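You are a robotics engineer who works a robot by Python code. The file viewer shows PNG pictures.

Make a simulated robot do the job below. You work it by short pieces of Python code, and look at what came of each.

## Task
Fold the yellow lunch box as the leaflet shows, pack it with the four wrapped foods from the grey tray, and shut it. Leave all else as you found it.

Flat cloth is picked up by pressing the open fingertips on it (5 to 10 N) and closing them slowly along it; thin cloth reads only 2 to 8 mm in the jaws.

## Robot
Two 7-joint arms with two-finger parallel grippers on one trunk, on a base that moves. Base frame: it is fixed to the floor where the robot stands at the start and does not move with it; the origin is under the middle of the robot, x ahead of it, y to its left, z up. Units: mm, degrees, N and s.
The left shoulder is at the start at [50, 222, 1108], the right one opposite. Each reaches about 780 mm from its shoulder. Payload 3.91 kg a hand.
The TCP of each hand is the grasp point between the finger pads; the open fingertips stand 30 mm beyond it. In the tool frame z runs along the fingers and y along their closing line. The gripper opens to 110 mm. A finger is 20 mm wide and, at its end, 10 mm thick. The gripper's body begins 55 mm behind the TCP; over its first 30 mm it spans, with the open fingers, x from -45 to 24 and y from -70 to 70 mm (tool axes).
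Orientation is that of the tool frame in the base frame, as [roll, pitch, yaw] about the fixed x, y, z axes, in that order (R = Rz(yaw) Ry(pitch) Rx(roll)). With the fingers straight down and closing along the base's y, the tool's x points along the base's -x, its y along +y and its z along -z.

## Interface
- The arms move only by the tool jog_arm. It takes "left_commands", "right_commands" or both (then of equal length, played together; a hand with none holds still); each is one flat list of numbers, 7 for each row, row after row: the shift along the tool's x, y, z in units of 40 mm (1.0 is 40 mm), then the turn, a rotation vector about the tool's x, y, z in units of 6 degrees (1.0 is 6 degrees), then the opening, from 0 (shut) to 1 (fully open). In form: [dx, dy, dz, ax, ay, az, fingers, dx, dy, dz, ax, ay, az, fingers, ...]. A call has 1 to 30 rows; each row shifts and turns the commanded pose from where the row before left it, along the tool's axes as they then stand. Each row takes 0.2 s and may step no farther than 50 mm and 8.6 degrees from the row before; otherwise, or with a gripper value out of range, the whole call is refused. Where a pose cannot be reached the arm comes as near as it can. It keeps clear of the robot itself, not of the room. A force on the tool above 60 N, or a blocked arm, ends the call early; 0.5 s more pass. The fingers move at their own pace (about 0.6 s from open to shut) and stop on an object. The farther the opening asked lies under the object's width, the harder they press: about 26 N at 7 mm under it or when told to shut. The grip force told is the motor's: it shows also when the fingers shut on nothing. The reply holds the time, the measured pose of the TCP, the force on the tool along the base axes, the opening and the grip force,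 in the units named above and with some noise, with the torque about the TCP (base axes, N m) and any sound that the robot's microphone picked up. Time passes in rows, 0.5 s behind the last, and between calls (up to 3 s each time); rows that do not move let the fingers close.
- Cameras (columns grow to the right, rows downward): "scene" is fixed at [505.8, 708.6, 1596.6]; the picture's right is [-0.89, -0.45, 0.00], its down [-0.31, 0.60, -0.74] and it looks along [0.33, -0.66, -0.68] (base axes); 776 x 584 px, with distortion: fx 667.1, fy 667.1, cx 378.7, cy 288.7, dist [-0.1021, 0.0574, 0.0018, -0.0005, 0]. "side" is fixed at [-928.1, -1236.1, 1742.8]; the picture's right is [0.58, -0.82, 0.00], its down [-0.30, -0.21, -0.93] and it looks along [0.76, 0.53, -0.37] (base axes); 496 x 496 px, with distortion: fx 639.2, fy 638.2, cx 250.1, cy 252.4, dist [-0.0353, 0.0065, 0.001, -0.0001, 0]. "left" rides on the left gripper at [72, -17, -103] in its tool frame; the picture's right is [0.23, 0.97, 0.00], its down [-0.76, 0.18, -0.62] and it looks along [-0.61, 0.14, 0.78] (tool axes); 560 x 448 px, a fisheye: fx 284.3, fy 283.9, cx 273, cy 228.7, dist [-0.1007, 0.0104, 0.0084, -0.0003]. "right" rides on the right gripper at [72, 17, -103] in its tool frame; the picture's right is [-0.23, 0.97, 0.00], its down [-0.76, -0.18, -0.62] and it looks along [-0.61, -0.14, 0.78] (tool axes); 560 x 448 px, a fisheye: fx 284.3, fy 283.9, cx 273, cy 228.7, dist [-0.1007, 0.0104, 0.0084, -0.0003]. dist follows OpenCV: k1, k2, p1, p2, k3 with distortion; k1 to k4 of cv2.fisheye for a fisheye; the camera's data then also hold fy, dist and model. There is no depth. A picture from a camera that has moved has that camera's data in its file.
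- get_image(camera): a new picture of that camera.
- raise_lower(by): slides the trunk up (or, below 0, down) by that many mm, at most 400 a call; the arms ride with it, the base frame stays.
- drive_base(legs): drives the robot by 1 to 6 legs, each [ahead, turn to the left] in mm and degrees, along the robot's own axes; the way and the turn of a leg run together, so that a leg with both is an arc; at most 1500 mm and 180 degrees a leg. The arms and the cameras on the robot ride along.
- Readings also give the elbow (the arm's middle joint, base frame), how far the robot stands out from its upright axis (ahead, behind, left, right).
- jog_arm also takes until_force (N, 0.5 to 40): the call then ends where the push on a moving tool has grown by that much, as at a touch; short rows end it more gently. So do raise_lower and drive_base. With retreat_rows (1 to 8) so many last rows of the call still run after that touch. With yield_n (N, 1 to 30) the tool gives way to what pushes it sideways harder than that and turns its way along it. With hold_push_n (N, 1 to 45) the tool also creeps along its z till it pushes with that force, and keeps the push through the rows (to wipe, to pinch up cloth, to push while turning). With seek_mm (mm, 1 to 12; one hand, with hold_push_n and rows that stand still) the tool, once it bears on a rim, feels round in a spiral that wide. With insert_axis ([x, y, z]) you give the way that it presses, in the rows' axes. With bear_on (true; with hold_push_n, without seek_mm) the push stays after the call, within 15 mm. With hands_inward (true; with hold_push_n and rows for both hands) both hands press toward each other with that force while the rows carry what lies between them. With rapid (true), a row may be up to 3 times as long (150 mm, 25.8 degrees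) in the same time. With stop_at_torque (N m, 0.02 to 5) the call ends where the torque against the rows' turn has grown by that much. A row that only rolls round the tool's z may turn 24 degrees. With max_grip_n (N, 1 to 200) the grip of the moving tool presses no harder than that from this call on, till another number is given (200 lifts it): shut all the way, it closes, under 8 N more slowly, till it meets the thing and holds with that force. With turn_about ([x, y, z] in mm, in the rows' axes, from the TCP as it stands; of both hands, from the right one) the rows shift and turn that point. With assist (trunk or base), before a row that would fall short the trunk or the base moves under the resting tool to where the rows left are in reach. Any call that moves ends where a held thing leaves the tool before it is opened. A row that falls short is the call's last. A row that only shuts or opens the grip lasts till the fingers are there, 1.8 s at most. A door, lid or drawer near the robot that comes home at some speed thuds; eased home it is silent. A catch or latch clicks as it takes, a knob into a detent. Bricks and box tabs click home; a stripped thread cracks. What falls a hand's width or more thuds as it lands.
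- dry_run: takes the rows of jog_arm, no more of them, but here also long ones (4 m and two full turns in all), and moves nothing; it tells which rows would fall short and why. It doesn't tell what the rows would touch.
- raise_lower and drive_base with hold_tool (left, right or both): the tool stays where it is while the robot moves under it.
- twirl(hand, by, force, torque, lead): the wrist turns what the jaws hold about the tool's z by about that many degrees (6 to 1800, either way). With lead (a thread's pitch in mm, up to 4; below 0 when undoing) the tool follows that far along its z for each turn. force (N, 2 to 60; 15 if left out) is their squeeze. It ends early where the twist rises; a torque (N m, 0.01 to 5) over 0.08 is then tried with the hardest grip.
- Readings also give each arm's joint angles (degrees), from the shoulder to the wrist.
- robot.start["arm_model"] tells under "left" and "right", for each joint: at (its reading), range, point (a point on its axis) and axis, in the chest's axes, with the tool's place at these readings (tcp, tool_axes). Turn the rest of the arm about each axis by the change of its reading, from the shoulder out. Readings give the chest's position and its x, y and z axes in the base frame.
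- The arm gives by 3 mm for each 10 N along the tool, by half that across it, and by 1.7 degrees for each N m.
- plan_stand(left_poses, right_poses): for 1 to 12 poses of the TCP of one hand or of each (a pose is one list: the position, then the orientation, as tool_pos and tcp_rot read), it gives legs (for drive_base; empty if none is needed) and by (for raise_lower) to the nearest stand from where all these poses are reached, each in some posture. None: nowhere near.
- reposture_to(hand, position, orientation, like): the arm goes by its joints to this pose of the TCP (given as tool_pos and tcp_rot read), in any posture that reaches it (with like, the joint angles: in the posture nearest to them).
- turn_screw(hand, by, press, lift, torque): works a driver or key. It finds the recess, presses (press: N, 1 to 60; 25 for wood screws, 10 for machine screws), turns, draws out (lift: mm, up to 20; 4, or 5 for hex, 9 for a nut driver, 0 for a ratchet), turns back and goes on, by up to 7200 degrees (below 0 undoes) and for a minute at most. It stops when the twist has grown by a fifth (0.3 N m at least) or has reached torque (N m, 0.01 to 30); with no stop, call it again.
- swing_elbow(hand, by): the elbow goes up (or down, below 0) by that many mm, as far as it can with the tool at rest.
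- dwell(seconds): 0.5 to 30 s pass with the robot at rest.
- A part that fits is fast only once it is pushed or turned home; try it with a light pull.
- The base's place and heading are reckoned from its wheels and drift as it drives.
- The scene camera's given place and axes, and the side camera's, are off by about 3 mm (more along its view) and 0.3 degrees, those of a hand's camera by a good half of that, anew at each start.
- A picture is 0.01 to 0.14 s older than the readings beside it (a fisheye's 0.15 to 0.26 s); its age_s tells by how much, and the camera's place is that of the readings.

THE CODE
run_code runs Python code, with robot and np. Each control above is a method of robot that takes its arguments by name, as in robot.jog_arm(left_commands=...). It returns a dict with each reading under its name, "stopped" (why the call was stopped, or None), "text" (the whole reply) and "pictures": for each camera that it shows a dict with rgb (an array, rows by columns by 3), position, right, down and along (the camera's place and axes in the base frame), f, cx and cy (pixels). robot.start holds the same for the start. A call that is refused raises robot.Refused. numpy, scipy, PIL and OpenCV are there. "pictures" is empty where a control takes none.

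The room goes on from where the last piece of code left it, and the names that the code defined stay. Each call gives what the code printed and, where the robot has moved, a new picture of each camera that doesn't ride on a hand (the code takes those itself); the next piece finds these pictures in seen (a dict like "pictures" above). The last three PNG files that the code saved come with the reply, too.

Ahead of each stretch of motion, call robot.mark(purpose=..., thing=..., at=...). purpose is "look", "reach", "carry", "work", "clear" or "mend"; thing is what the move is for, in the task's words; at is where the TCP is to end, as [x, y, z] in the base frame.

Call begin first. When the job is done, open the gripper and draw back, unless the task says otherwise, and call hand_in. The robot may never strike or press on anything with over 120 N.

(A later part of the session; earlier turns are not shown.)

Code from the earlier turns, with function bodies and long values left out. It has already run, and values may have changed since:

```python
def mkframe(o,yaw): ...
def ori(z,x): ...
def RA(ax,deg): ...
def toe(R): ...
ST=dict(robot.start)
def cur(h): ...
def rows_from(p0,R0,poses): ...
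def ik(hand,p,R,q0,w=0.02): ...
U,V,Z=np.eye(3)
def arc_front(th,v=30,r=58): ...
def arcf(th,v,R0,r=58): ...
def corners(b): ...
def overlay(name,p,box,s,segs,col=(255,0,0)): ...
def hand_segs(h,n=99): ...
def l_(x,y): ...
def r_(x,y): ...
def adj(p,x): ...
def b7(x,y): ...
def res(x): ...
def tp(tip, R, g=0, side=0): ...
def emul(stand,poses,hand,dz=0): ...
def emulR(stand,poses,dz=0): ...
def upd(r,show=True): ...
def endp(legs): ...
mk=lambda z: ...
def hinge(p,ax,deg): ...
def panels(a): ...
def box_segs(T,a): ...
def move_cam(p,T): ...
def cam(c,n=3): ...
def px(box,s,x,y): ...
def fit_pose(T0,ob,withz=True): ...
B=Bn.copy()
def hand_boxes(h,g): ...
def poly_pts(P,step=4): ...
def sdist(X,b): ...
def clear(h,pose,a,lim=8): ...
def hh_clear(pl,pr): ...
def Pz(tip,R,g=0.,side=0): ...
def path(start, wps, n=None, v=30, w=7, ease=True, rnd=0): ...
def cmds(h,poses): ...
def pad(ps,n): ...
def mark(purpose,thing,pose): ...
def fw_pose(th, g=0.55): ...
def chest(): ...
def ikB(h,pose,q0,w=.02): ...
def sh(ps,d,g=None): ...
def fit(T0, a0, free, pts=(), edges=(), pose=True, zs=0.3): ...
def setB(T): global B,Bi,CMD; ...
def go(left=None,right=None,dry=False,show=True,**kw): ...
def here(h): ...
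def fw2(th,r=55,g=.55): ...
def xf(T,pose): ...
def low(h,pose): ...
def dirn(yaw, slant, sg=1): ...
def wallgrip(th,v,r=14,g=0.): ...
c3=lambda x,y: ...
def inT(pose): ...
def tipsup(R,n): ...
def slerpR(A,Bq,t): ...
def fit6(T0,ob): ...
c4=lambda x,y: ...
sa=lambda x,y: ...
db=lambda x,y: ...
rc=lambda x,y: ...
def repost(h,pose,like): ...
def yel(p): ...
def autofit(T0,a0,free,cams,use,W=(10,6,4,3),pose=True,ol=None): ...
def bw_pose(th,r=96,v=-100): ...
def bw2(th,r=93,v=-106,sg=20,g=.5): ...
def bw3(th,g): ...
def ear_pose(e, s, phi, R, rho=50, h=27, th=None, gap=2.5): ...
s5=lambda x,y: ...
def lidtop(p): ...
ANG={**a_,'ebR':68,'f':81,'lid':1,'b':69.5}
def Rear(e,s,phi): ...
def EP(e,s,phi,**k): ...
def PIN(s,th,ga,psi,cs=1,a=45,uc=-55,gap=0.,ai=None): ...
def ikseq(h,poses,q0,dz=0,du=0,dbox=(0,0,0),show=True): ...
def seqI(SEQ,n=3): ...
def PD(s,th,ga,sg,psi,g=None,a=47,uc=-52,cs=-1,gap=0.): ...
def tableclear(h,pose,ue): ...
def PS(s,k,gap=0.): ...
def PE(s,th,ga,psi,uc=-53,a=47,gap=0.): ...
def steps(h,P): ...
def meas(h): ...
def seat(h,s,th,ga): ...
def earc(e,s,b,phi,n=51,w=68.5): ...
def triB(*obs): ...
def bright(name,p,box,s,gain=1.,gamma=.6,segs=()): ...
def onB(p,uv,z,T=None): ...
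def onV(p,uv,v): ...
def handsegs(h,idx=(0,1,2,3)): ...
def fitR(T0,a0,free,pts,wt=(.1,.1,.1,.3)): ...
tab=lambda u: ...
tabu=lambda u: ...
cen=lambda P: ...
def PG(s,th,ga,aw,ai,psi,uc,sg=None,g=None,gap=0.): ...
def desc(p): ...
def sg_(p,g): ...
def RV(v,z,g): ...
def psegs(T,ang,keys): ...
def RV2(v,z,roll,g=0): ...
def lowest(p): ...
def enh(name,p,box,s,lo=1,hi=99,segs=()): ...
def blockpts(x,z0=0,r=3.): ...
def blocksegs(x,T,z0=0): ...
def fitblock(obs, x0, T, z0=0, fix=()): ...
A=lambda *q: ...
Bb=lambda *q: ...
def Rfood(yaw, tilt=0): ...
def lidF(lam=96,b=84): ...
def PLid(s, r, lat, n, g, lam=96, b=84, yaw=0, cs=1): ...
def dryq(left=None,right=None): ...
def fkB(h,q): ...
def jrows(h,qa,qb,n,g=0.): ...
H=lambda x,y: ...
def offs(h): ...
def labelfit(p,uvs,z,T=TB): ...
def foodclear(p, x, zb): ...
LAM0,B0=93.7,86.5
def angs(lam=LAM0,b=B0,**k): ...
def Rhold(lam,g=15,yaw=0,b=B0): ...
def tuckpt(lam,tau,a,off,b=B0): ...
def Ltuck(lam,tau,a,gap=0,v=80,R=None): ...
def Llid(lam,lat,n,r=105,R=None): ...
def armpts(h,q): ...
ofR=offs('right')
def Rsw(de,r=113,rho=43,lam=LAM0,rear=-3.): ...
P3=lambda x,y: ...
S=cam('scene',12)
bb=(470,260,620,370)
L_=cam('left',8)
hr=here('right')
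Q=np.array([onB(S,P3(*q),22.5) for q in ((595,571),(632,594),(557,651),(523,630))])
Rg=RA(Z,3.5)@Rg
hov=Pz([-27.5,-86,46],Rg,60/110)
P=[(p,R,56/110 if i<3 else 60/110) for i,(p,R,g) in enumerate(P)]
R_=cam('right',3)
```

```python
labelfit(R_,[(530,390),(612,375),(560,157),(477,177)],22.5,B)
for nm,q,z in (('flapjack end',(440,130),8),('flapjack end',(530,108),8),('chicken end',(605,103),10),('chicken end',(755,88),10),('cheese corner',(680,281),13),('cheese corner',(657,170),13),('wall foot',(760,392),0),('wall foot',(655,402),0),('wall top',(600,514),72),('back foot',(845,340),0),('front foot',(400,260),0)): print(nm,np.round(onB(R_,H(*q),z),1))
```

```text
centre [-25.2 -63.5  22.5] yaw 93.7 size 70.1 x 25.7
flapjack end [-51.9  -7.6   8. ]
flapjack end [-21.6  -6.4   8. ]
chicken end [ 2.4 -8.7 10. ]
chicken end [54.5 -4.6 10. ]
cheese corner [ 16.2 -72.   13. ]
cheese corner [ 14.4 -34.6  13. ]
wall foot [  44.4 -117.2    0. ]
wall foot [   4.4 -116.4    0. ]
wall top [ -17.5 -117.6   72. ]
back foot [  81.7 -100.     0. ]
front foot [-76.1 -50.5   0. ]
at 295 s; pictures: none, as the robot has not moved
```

```python
of=np.array([1,.5,-.3]); hr=here('right')
g1=sh(Pz([-24,-84,11.5],Rg,57/110),-of)
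g2=sh(Pz([-26.5,-75,12],RA(Z,-2.5)@Rg,0),-of)
mark('mend','pork pie, slid to the wall',g2)
r=go(right=path(sh(hr,[0,0,0],57/110),[g1],n=3)+[sh(g1,[0,0,0],0.)],max_grip_n=10)
assert r['stopped'] is None and 47<ST['right_opening']<53
r=go(right=path(sh(g1,[0,0,0],0.),[g2],n=2)+[g2,sh(g2,[0,0,0],56/110)])
hr=here('right'); pre=sh(PLid(-1,113,52,-51,56,LAM0,B0),-ofR)
P=path(hr,[sh(hr,[0,-8,50]),sh(hr,[0,-22,92]),Pz([48,-205,162],slerpR(hr[1],pre[1],.6),56/110),sh(pre,[-6,-38,-3]),pre],v=44,w=8,rnd=.4)
cl=[clear('right',p,angs(),6) for p in P]; t=dryq(right=P); print(len(P),cl,t); assert not any(cl[:-1]) and 'every row' in t
mark('reach','right dust flap',pre)
r=go(right=P,max_grip_n=200)
S=cam('scene',6); R_=cam('right',3); L_=cam('left',3)
bright('a.png',S,bb,7,gain=1.3,gamma=.7,segs=blocksegs([-28,-54,91,90,50,23],B)+psegs(B,ANG,['iR']))
overlay('c.png',R_,(0,0,560,448),2,psegs(B,angs(),['lid','dR','t','sR']))
```

```text
t=296.4 stop=None
 l tip(B)=[ 89.5  94.4 178.3] F(B)=[0.9 0.2 0.5] T=[-0.16 -0.01 -0.04] open=2.4 gf=26.4 q=[  62   44  -82   71   -7   64 -105]
 r tip(B)=[-24.9 -83.9  10.5] F(B)=[-0.2 -0.1  0.2] T=[-0.05 -0.01 -0.02] open=49.7 gf=10.6 q=[  69   40  -93  107 -104   66  -25]
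  > right joints allow a turn about the tool's z of: [200.0, -150.0]
  > stops so far: 1, the hardest at 63 N
   right meas-cmd [ 0.4  0.8 -1.2] [-0.4  0.5  0. ]
t=297.8 stop=None
 l tip(B)=[ 89.5  94.3 178.2] F(B)=[-1.   1.2  0.3] T=[-0.14  0.03 -0.05] open=2.4 gf=26.4 q=[  62   44  -82   71   -7   64 -105]
 r tip(B)=[-26.5 -74.9  11.4] F(B)=[ 0.  -0.6  0.4] T=[0.03 0.01 0.02] open=55.8 gf=0.1 q=[  69   39  -93  108 -106   66  -20]
  > right joints allow a turn about the tool's z of: [200.0, -150.0]
  > stops so far: 1, the hardest at 63 N
   left meanF [-0.18  0.33  0.09]
   right meas-cmd [ 1.2  0.9 -0.8] [-0.6  0.4 -0. ]
   right meanF [-0.05  0.08 -0.17]
14 [[], [], [], [], [], [], [], [], [], [], [], [], [], []] every row is in reach
t=301.1 stop=None
 l tip(B)=[ 89.6  94.3 178.2] F(B)=[-0.4 -0.   1.2] T=[ 0.36  0.04 -0.1 ] open=2.4 gf=26.2 q=[  62   45  -82   71   -7   63 -105]
 r tip(B)=[ 139.8 -164.2  179.5] F(B)=[ 0.4 -0.5  0.6] T=[-0.01 -0.01 -0.01] open=55.8 gf=0.1 q=[ 59  38 -62  45 -22  85 -98]
  > right joints allow a turn about the tool's z of: [290.0, -80.0]
  > stops so far: 1, the hardest at 63 N
   right meas-cmd [ 0.2  1.5 -2.5] [-0.6  0.5 -0. ]
at 301 s; pictures: scene, side, a.png, c.png
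```

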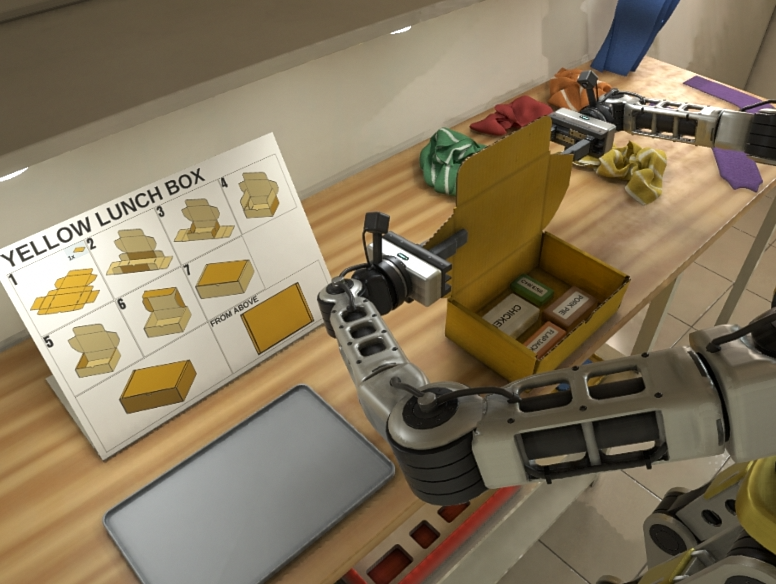

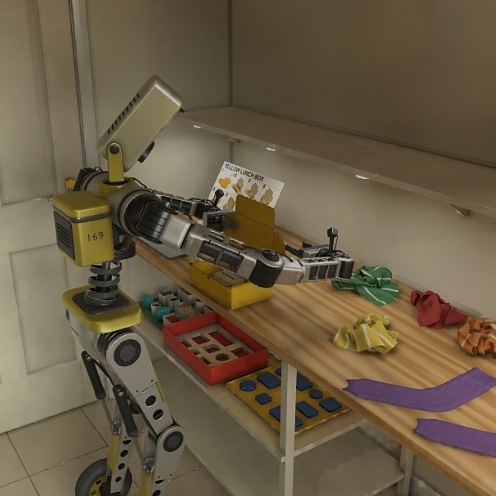

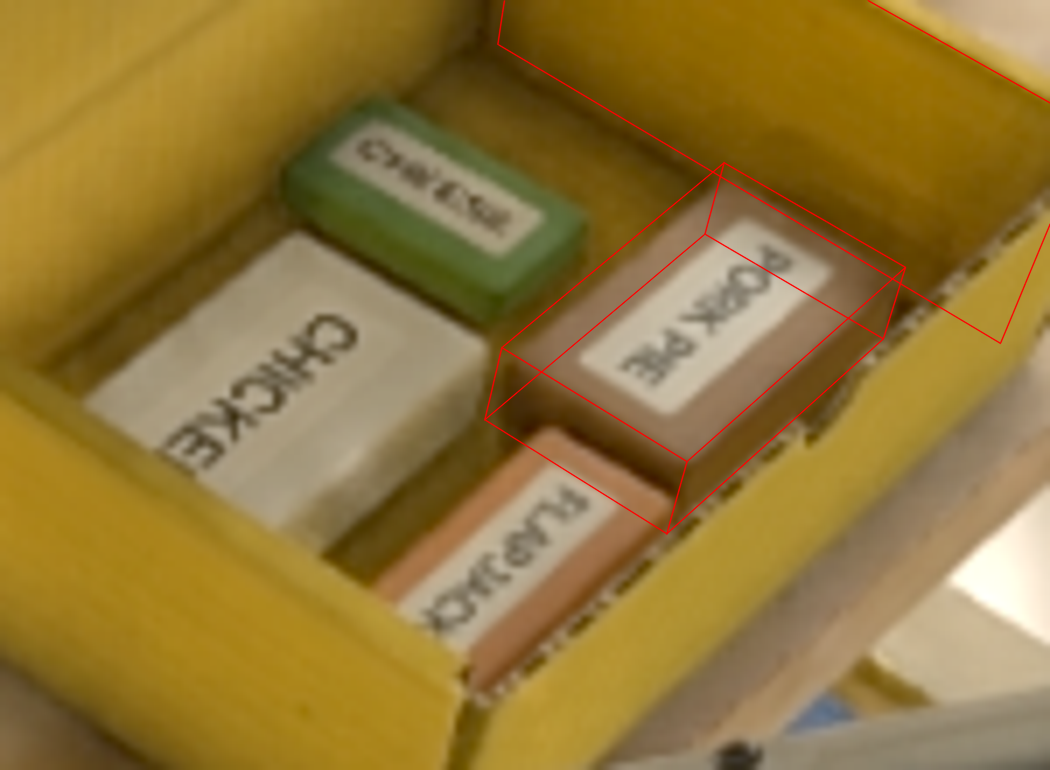

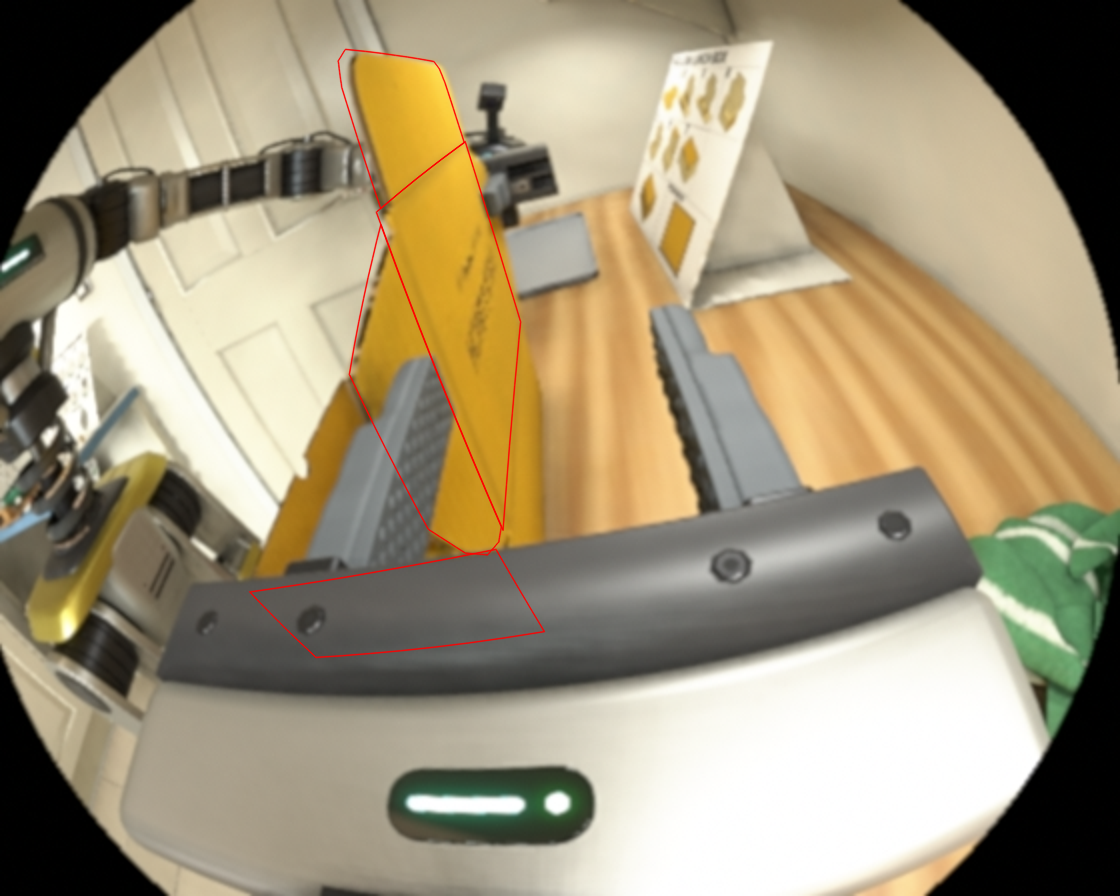

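```python
setB(B@mkframe([89.5,111.5,0],0.6)@mkframe([-89.5,-112.5,0],0))
ofR=np.array([.8,1.5,-2.])
def rho_(de): return float(np.interp(de,[0,90,162],[54,42,40]))
SW=[sh(Rsw(d,rho=rho_(d)),-ofR) for d in (3,14,27,41,55,69,82,90)]
print(steps('right',SW))
mark('work','right dust flap',SW[-1])
r=go(right=SW)
S=cam('scene',3); L_=cam('left',3); R_=cam('right',3)
overlay('a.png',S,(380,100,680,410),3,psegs(B,angs(dR=90),['lid','dR','t','sR','f']))
overlay('c.png',R_,(0,0,560,448),2,psegs(B,angs(dR=90),['lid','dR','t','sR']))
```

```text
box in table frame [-15.32 112.37   0.  ] yaw 0.6
[(11, np.float64(0.6)), (10, np.float64(0.0)), (12, np.float64(0.0)), (12, np.float64(0.0)), (12, np.float64(0.0)), (11, np.float64(0.0)), (11, np.float64(0.0)), (6, np.float64(0.0))]
t=303.1 stop=None
 l tip(B)=[ 90.1  95.6 177.4] F(B)=[-0.5  3.   0.3] T=[-0.27 -0.01 -0.25] open=2.4 gf=26.0 q=[  62   45  -82   71   -7   64 -105]
 r tip(B)=[  80.3 -114.6  187.1] F(B)=[ 1.4 -1.7 -0.9] T=[ 0.02 -0.03  0.08] open=55.8 gf=0.1 q=[ 50  47 -60  74 -22  68 -95]
  > right joints allow a turn about the tool's z of: [300.0, -90.0]
  > stops so far: 1, the hardest at 63 N
   right meas-cmd [1.5 0.9 0.1] [-0.7  0.3  0.1]
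at 303 s; pictures: scene, side, a.png, c.png
```

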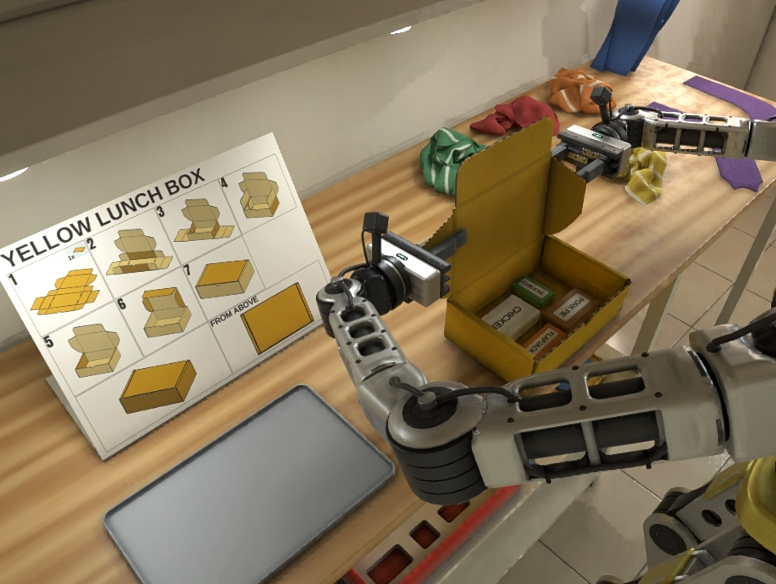

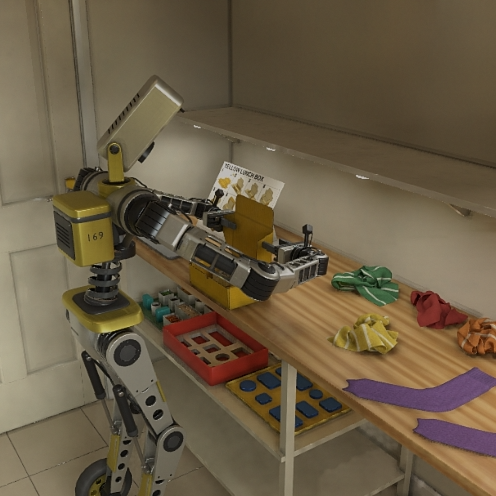

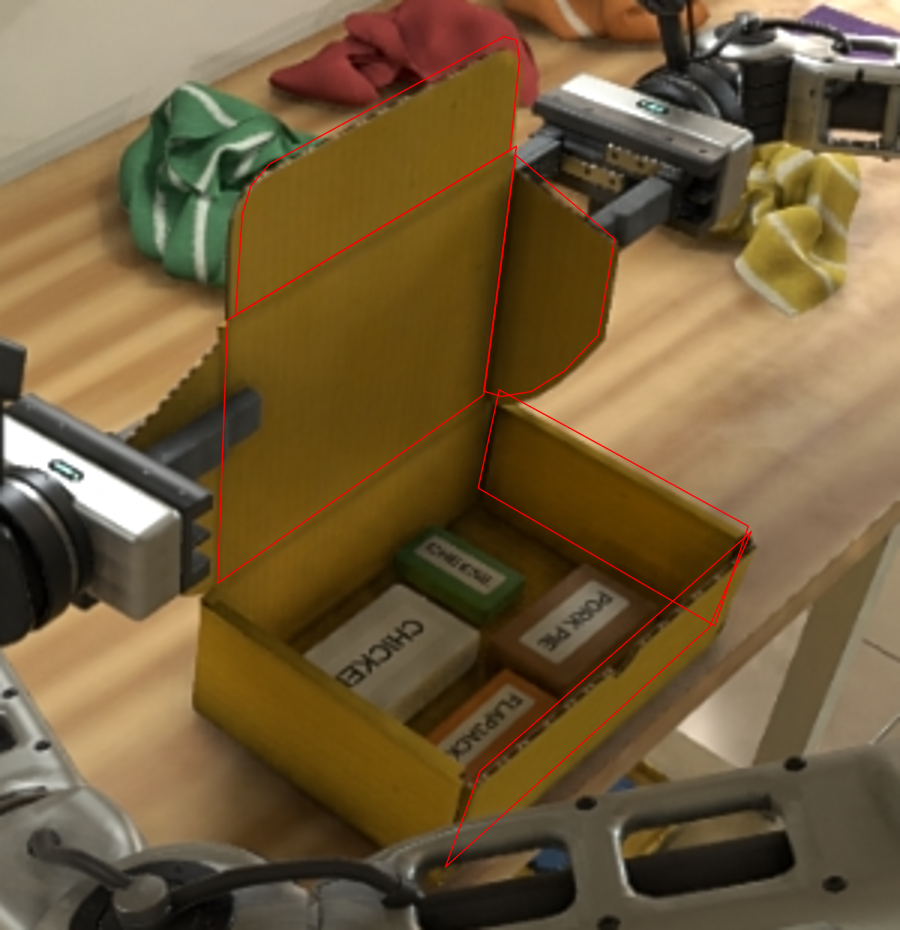

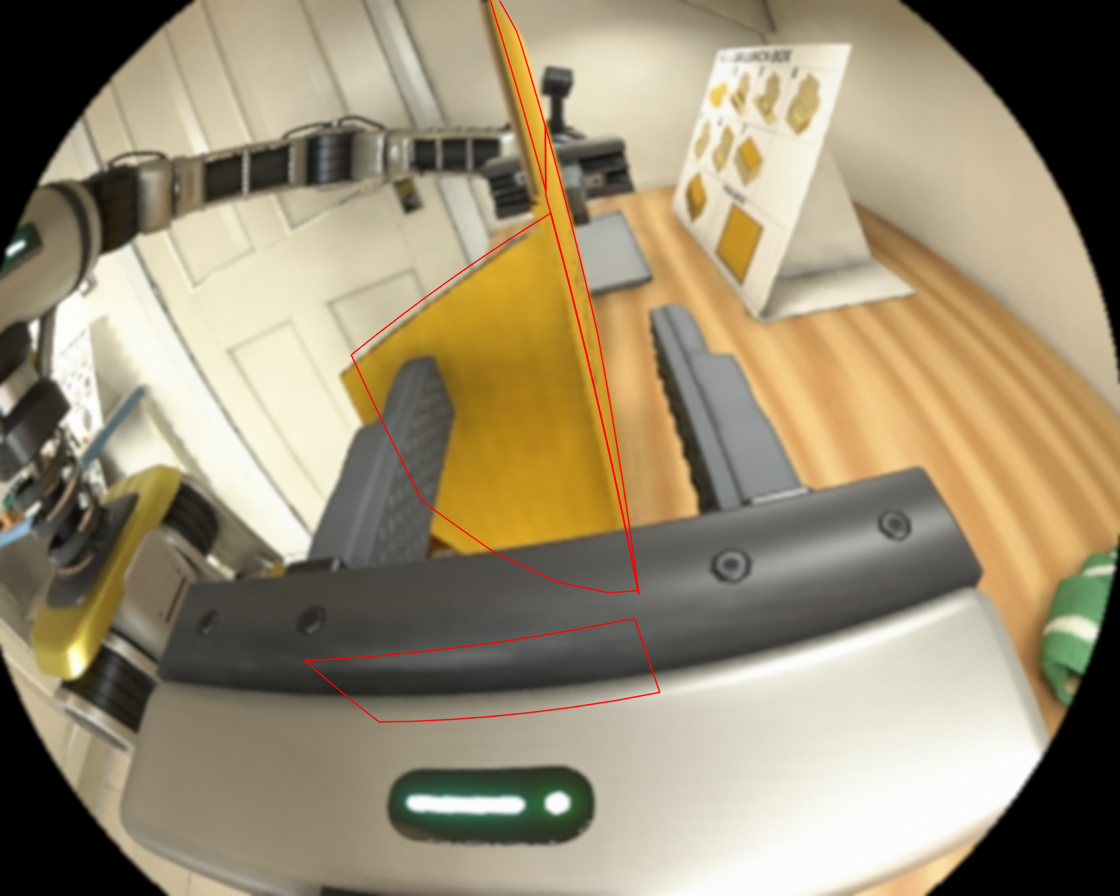

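```python
setB(B@mkframe([89.5,113.3,0],-0.45)@mkframe([-89.5,-112.5,0],0))
ofR=np.array([1.3,.5,0.])
SW=[Rsw(d,rho=rho_(d)) for d in (102,116,130,143,154)]+[Rhold(LAM0),Rhold(LAM0)]
gs=[56/110]+[p[2] for p in SW[:-1]]; gs[2]=gs[1]
SW=[(p-ofR,R,g) for (p,R,_),g in zip(SW,gs)]
print(np.round(np.array(gs)*110,1),steps('right',SW))
mark('work','right dust flap',SW[-1])
r=go(right=SW)
S=cam('scene',3); L_=cam('left',3); R_=cam('right',3)
overlay('a.png',S,(380,100,680,410),3,psegs(B,angs(dR=162),['lid','dR','t','sR','f']))
overlay('b.png',L_,(0,0,560,448),2,psegs(B,angs(dR=162),['dR','sR']))
overlay('c.png',R_,(0,0,560,448),2,psegs(B,angs(dR=162),['lid','dR','t','sR']))
```

```text
box in table frame [-16.21 113.87   0.  ] yaw 0.1
[56.  44.1 44.1 35.3 28.6 22.  15. ] [(15, np.float64(0.5)), (10, np.float64(0.0)), (9, np.float64(0.0)), (7, np.float64(0.0)), (5, np.float64(0.0)), (4, np.float64(0.0)), (0, np.float64(0.0))]
t=305.2 stop=None
 l tip(B)=[ 89.1  95.5 178.1] F(B)=[-1.7  1.7 -0.3] T=[-0.41 -0.04 -0.19] open=2.4 gf=26.2 q=[  62   44  -82   71   -7   64 -105]
 r tip(B)=[ 84.4 -74.6 183. ] F(B)=[ 2.  -2.6  0.2] T=[ 0.04 -0.02  0.08] open=14.1 gf=2.3 q=[ 51  44 -63  76 -22  62 -95]
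  > right joints allow a turn about the tool's z of: [300.0, -90.0]
  > stops so far: 1, the hardest at 63 N
   right meas-cmd [ 1.   0.4 -1.7] [-0.4  0.4  0. ]
at 305 s; pictures: scene, side, a.png, b.png, c.png
```

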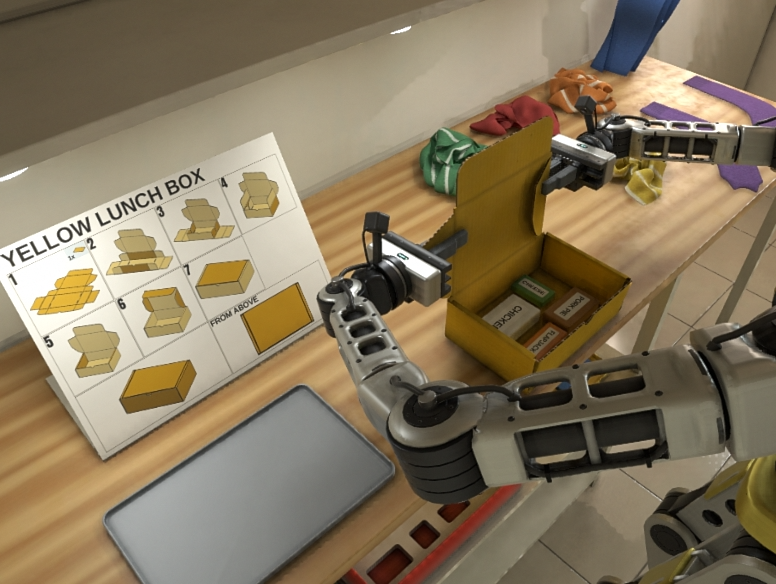

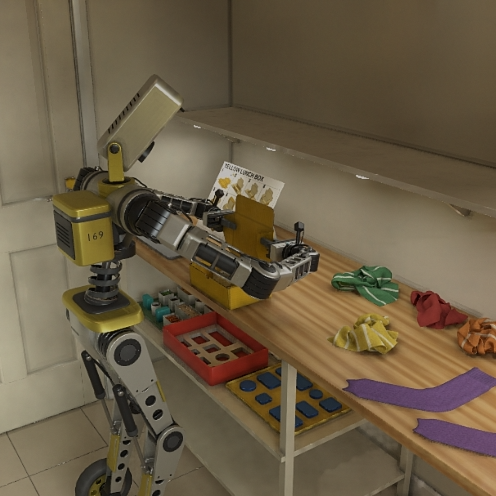

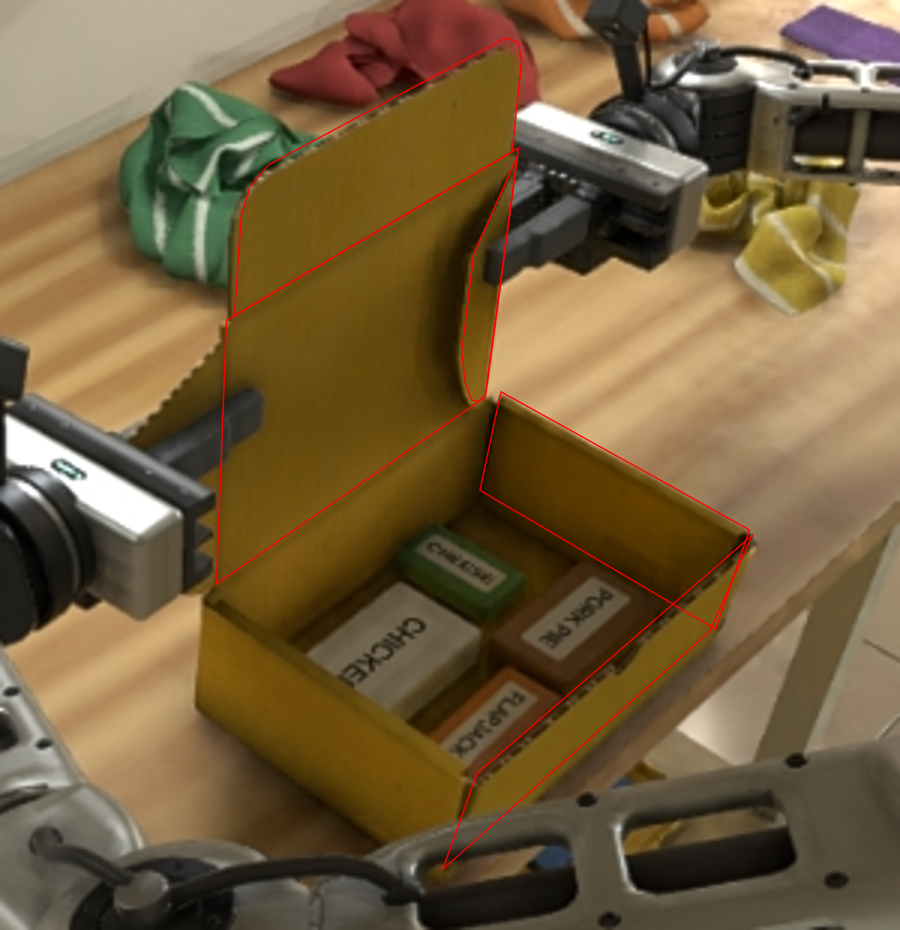

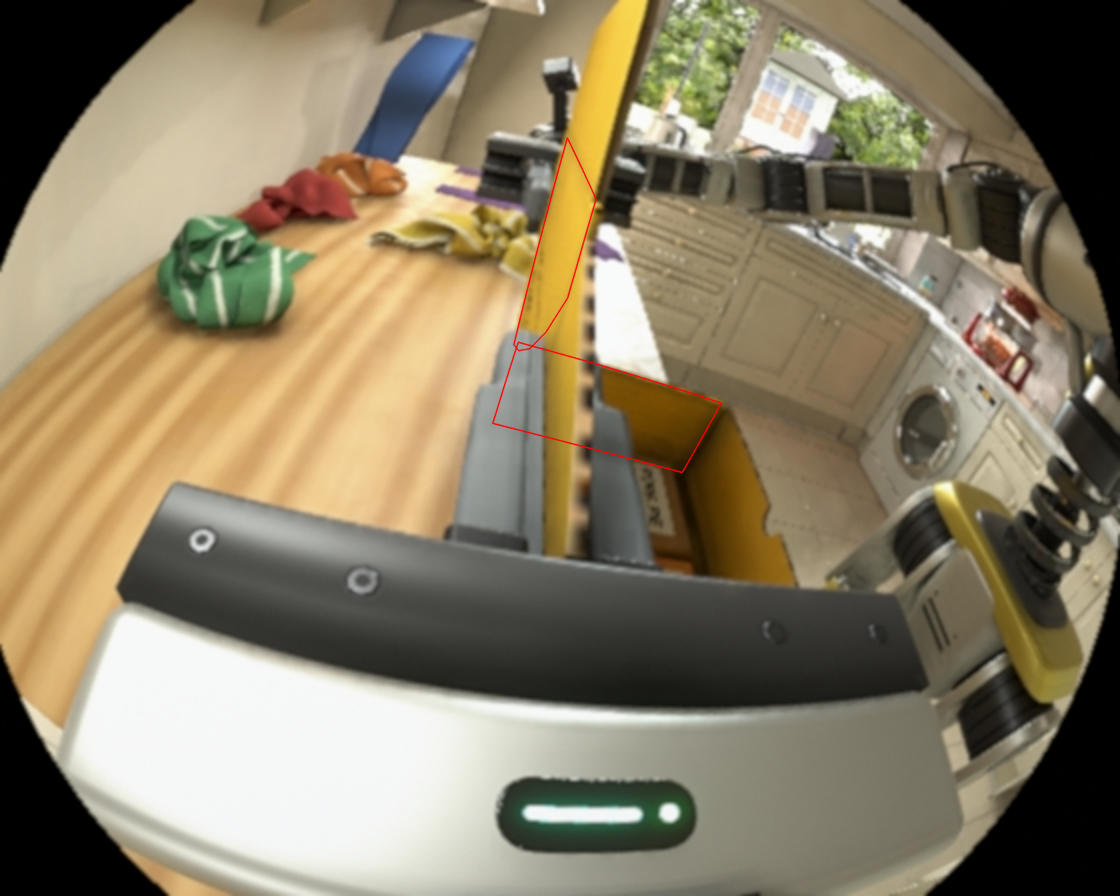

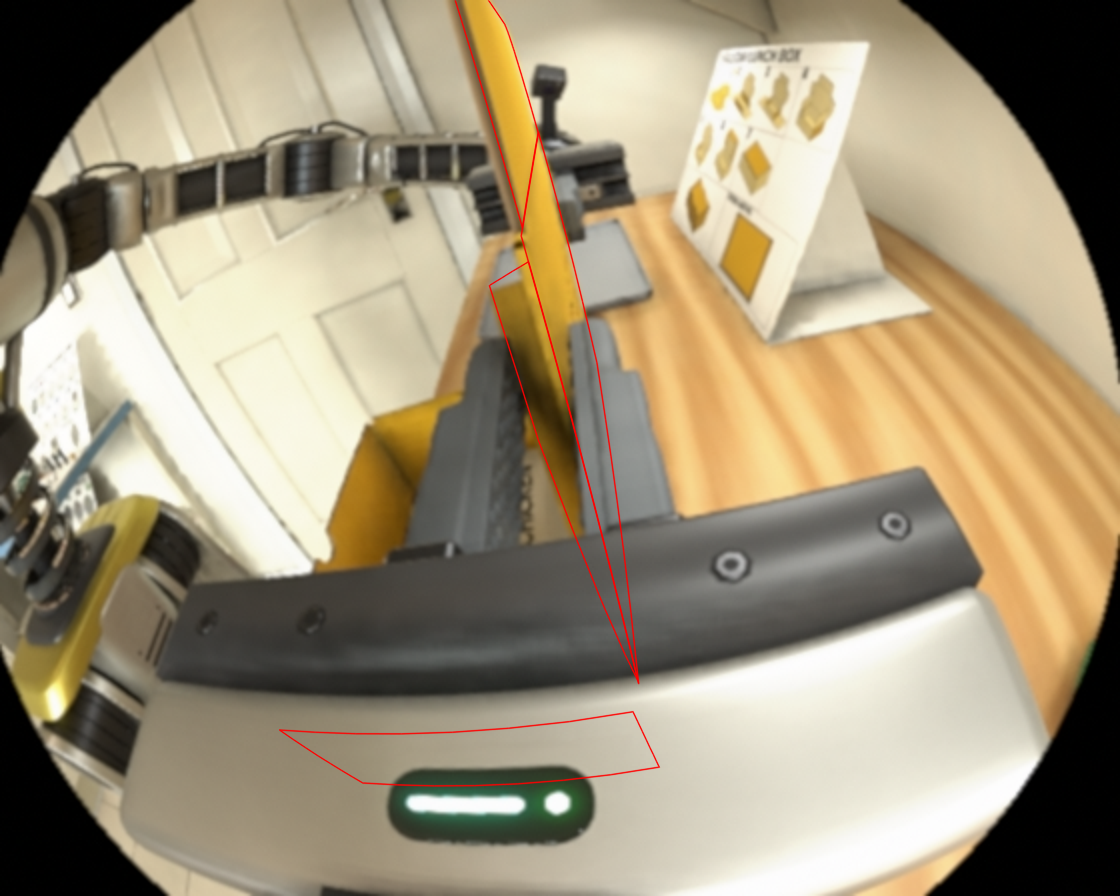

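```python
ofL=np.array([-2.2,0.,1.]); hl=here('left'); print(offs('left'))
def Lsw(de,g=32,r=105,lam=LAM0):
    d=np.radians(min(de,90)); rho=rho_(min(de,90)); lat=rho*np.cos(d)+1.5*np.sin(d); pad=rho*np.sin(d)-1.5*np.cos(d)
    if de>90: lat-=(pad-9)*np.tan(np.radians(de-90))
    return PLid(1,r,lat,pad+g/2,g,lam,B0)
P=[sh(hl,[0,0,0],32/110),sh(PLid(1,105,8,0,32,LAM0,B0),-ofL),sh(PLid(1,105,40,2,32,LAM0,B0),-ofL),sh(PLid(1,105,53,8,32,LAM0,B0),-ofL)]+[sh(Lsw(d),-ofL) for d in (7,20,34,48,62,76,90,102,113)]
endL=sh(Llid(LAM0,-13,43),-ofL)
P+=[sh(P[-1],[6,0,0],16/110),endL]
print(steps('left',P))
mark('work','left dust flap',endL)
r=go(left=P)
S=cam('scene',3); L_=cam('left',3); R_=cam('right',3)
an=angs(dR=162,dL=112)
overlay('a.png',S,(380,100,680,410),3,psegs(B,an,['lid','dR','dL','t','sR','f']))
overlay('b.png',L_,(0,0,560,448),2,psegs(B,an,['dL','lid','sL','sR']))
overlay('c.png',R_,(0,0,560,448),2,psegs(B,an,['lid','dL','t','sL']))
```

```text
[-2.47  0.35  1.6 ]
[(0, np.float64(0.0)), (25, np.float64(1.4)), (32, np.float64(0.0)), (14, np.float64(0.0)), (13, np.float64(0.0)), (12, np.float64(0.0)), (12, np.float64(0.0)), (12, np.float64(0.0)), (11, np.float64(0.0)), (11, np.float64(0.0)), (11, np.float64(0.0)), (7, np.float64(0.0)), (7, np.float64(0.0)), (6, np.float64(0.0)), (9, np.float64(0.0))]
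t=308.9 stop=None
 l tip(B)=[ 49.9 100.1 179.1] F(B)=[-0.2  2.8  1.6] T=[0.02 0.08 0.29] open=3.9 gf=26.4 q=[  60   52  -81   83   -7   59 -106]
 r tip(B)=[ 84.8 -74.  182. ] F(B)=[-0.3 -2.   0.2] T=[0.02 0.04 0.07] open=15.3 gf=1.2 q=[ 51  44 -62  76 -22  62 -95]
  > left joints allow a turn about the tool's z of: [90.0, -310.0]
  > stops so far: 1, the hardest at 63 N
   left meas-cmd [0.4 0.6 0.9] [0.4 0.3 0.8]
at 309 s; pictures: scene, side, a.png, b.png, c.png
```

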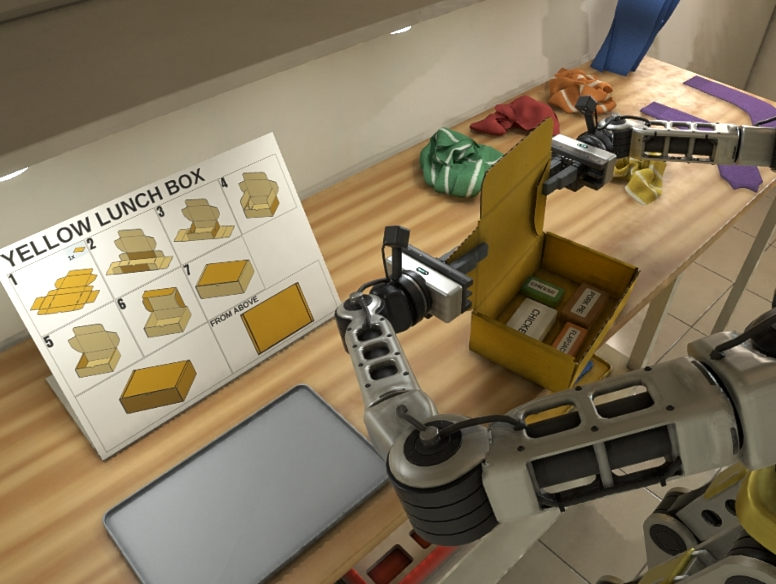

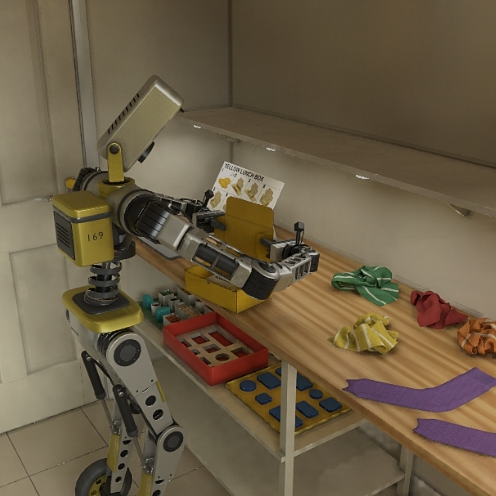

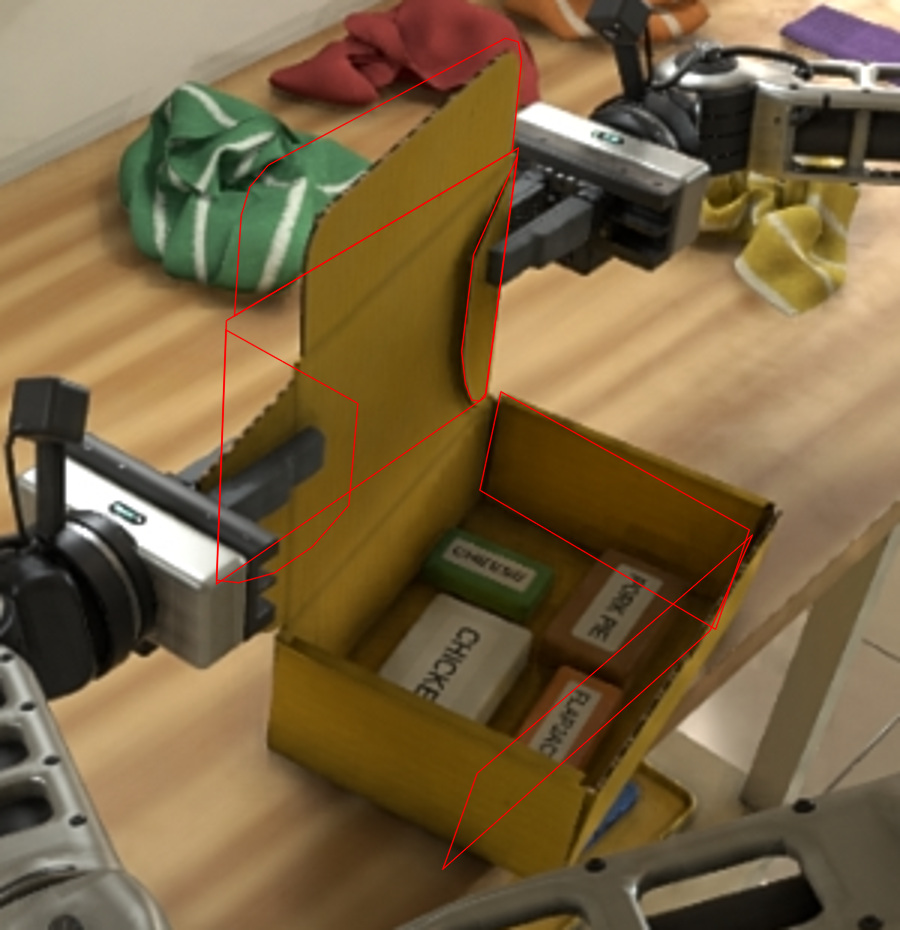

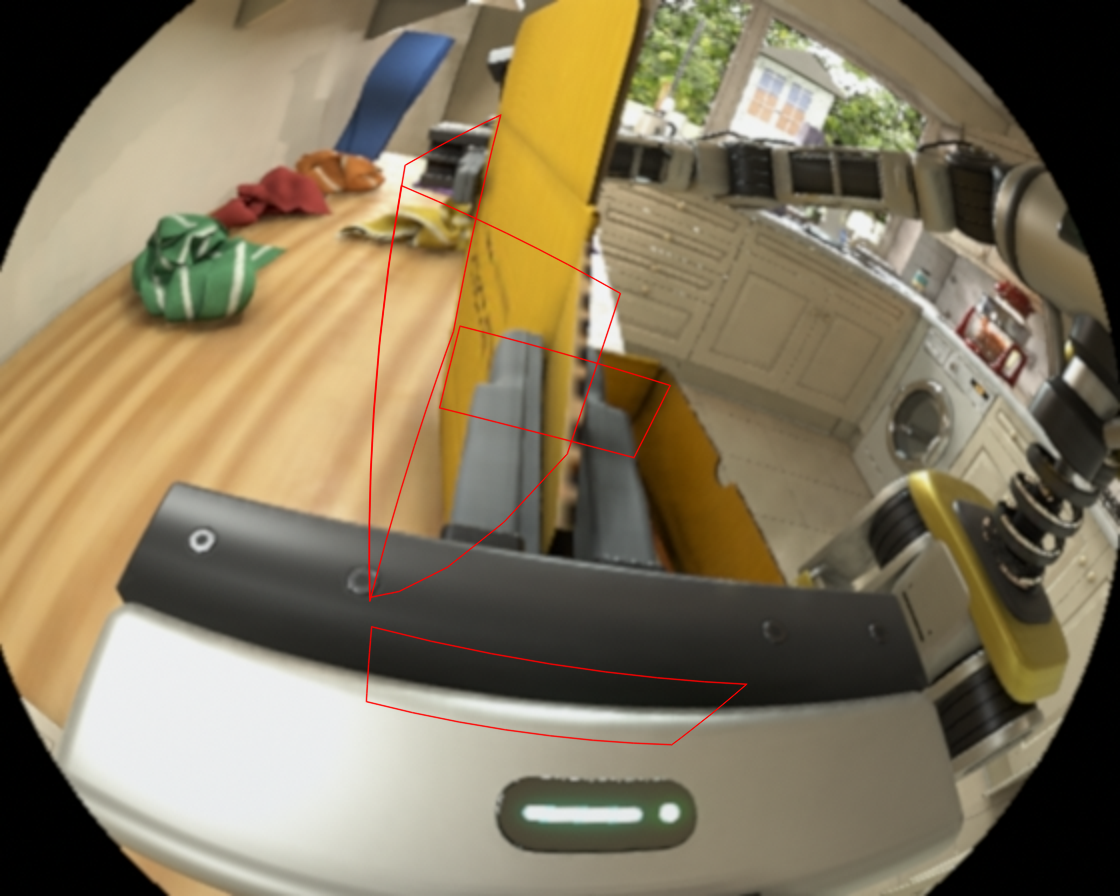

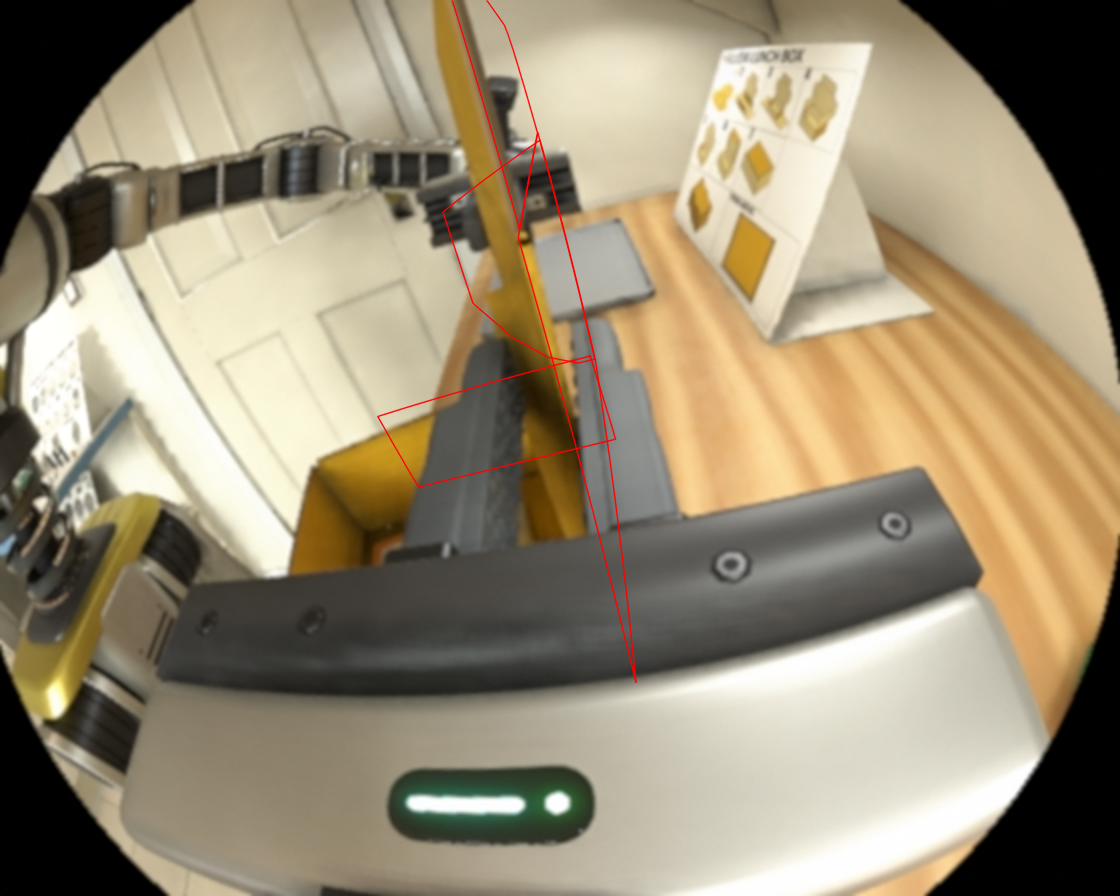

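```python
hl=here('left'); tipL=hl[0]+30*hl[1][:,2]; print(tipL)
back=Pz([91.5,103,177.2],hl[1],0)
P=path(hl,[Pz([71,102.2,178],hl[1],0),back],n=8)
mark('mend','lunch box, turned by the flap fold',back)
r=go(left=P)
hr=here('right'); fl=sh(PLid(-1,113,-38,1.2,0,LAM0,B0),-ofR)
mark('mend','lid, held too loosely',fl)
r=go(right=[sh(hr,(fl[0]-hr[0])*.5),sh(fl,[0,0,0],0.),sh(fl,[0,0,0],0.)],max_grip_n=20)
S=cam('scene',3); L_=cam('left',3); R_=cam('right',3)
an=angs(dR=178,dL=0)
overlay('a.png',S,(380,100,680,410),3,psegs(B,an,['lid','dR','dL','t','sR','f']))
overlay('b.png',L_,(0,0,560,448),2,psegs(B,an,['dL','lid','sL','sR']))
overlay('c.png',R_,(0,0,560,448),2,psegs(B,an,['lid','dR','t','sL']))
```

```text
[ 49.05  99.5  178.42]
t=310.8 stop=None
 l tip(B)=[ 89.2 101.6 178.7] F(B)=[-2.9 -0.5  4.6] T=[ 0.39  0.44 -0.12] open=2.6 gf=26.0 q=[  63   44  -81   70   -8   66 -103]
 r tip(B)=[ 84.  -73.9 183.1] F(B)=[0.2 0.2 0.6] T=[0.03 0.03 0.04] open=15.3 gf=1.8 q=[ 51  44 -62  76 -22  62 -95]
  > left joints allow a turn about the tool's z of: [80.0, -300.0]
  > stops so far: 1, the hardest at 63 N
   left meas-cmd [-2.2 -1.4  1.9] [ 0.9  1.  -0.2]
t=312.4 stop=None
 l tip(B)=[ 91.6 103.1 179.4] F(B)=[-2.1  0.1  5.3] T=[ 0.27  0.29 -0.06] open=2.6 gf=26.0 q=[  63   44  -81   69   -8   66 -103]
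 r tip(B)=[ 87.5 -72.7 182.1] F(B)=[-1.8 -2.3  1.4] T=[0.13 0.23 0.3 ] open=7.4 gf=20.1 q=[ 52  42 -63  74 -23  63 -94]
  > right joints allow a turn about the tool's z of: [300.0, -90.0]
  > stops so far: 1, the hardest at 63 N
   right meas-cmd [-0.1  2.3 -2.4] [-0.5  0.4  0.3]
at 312 s; pictures: scene, side, a.png, b.png, c.png
```

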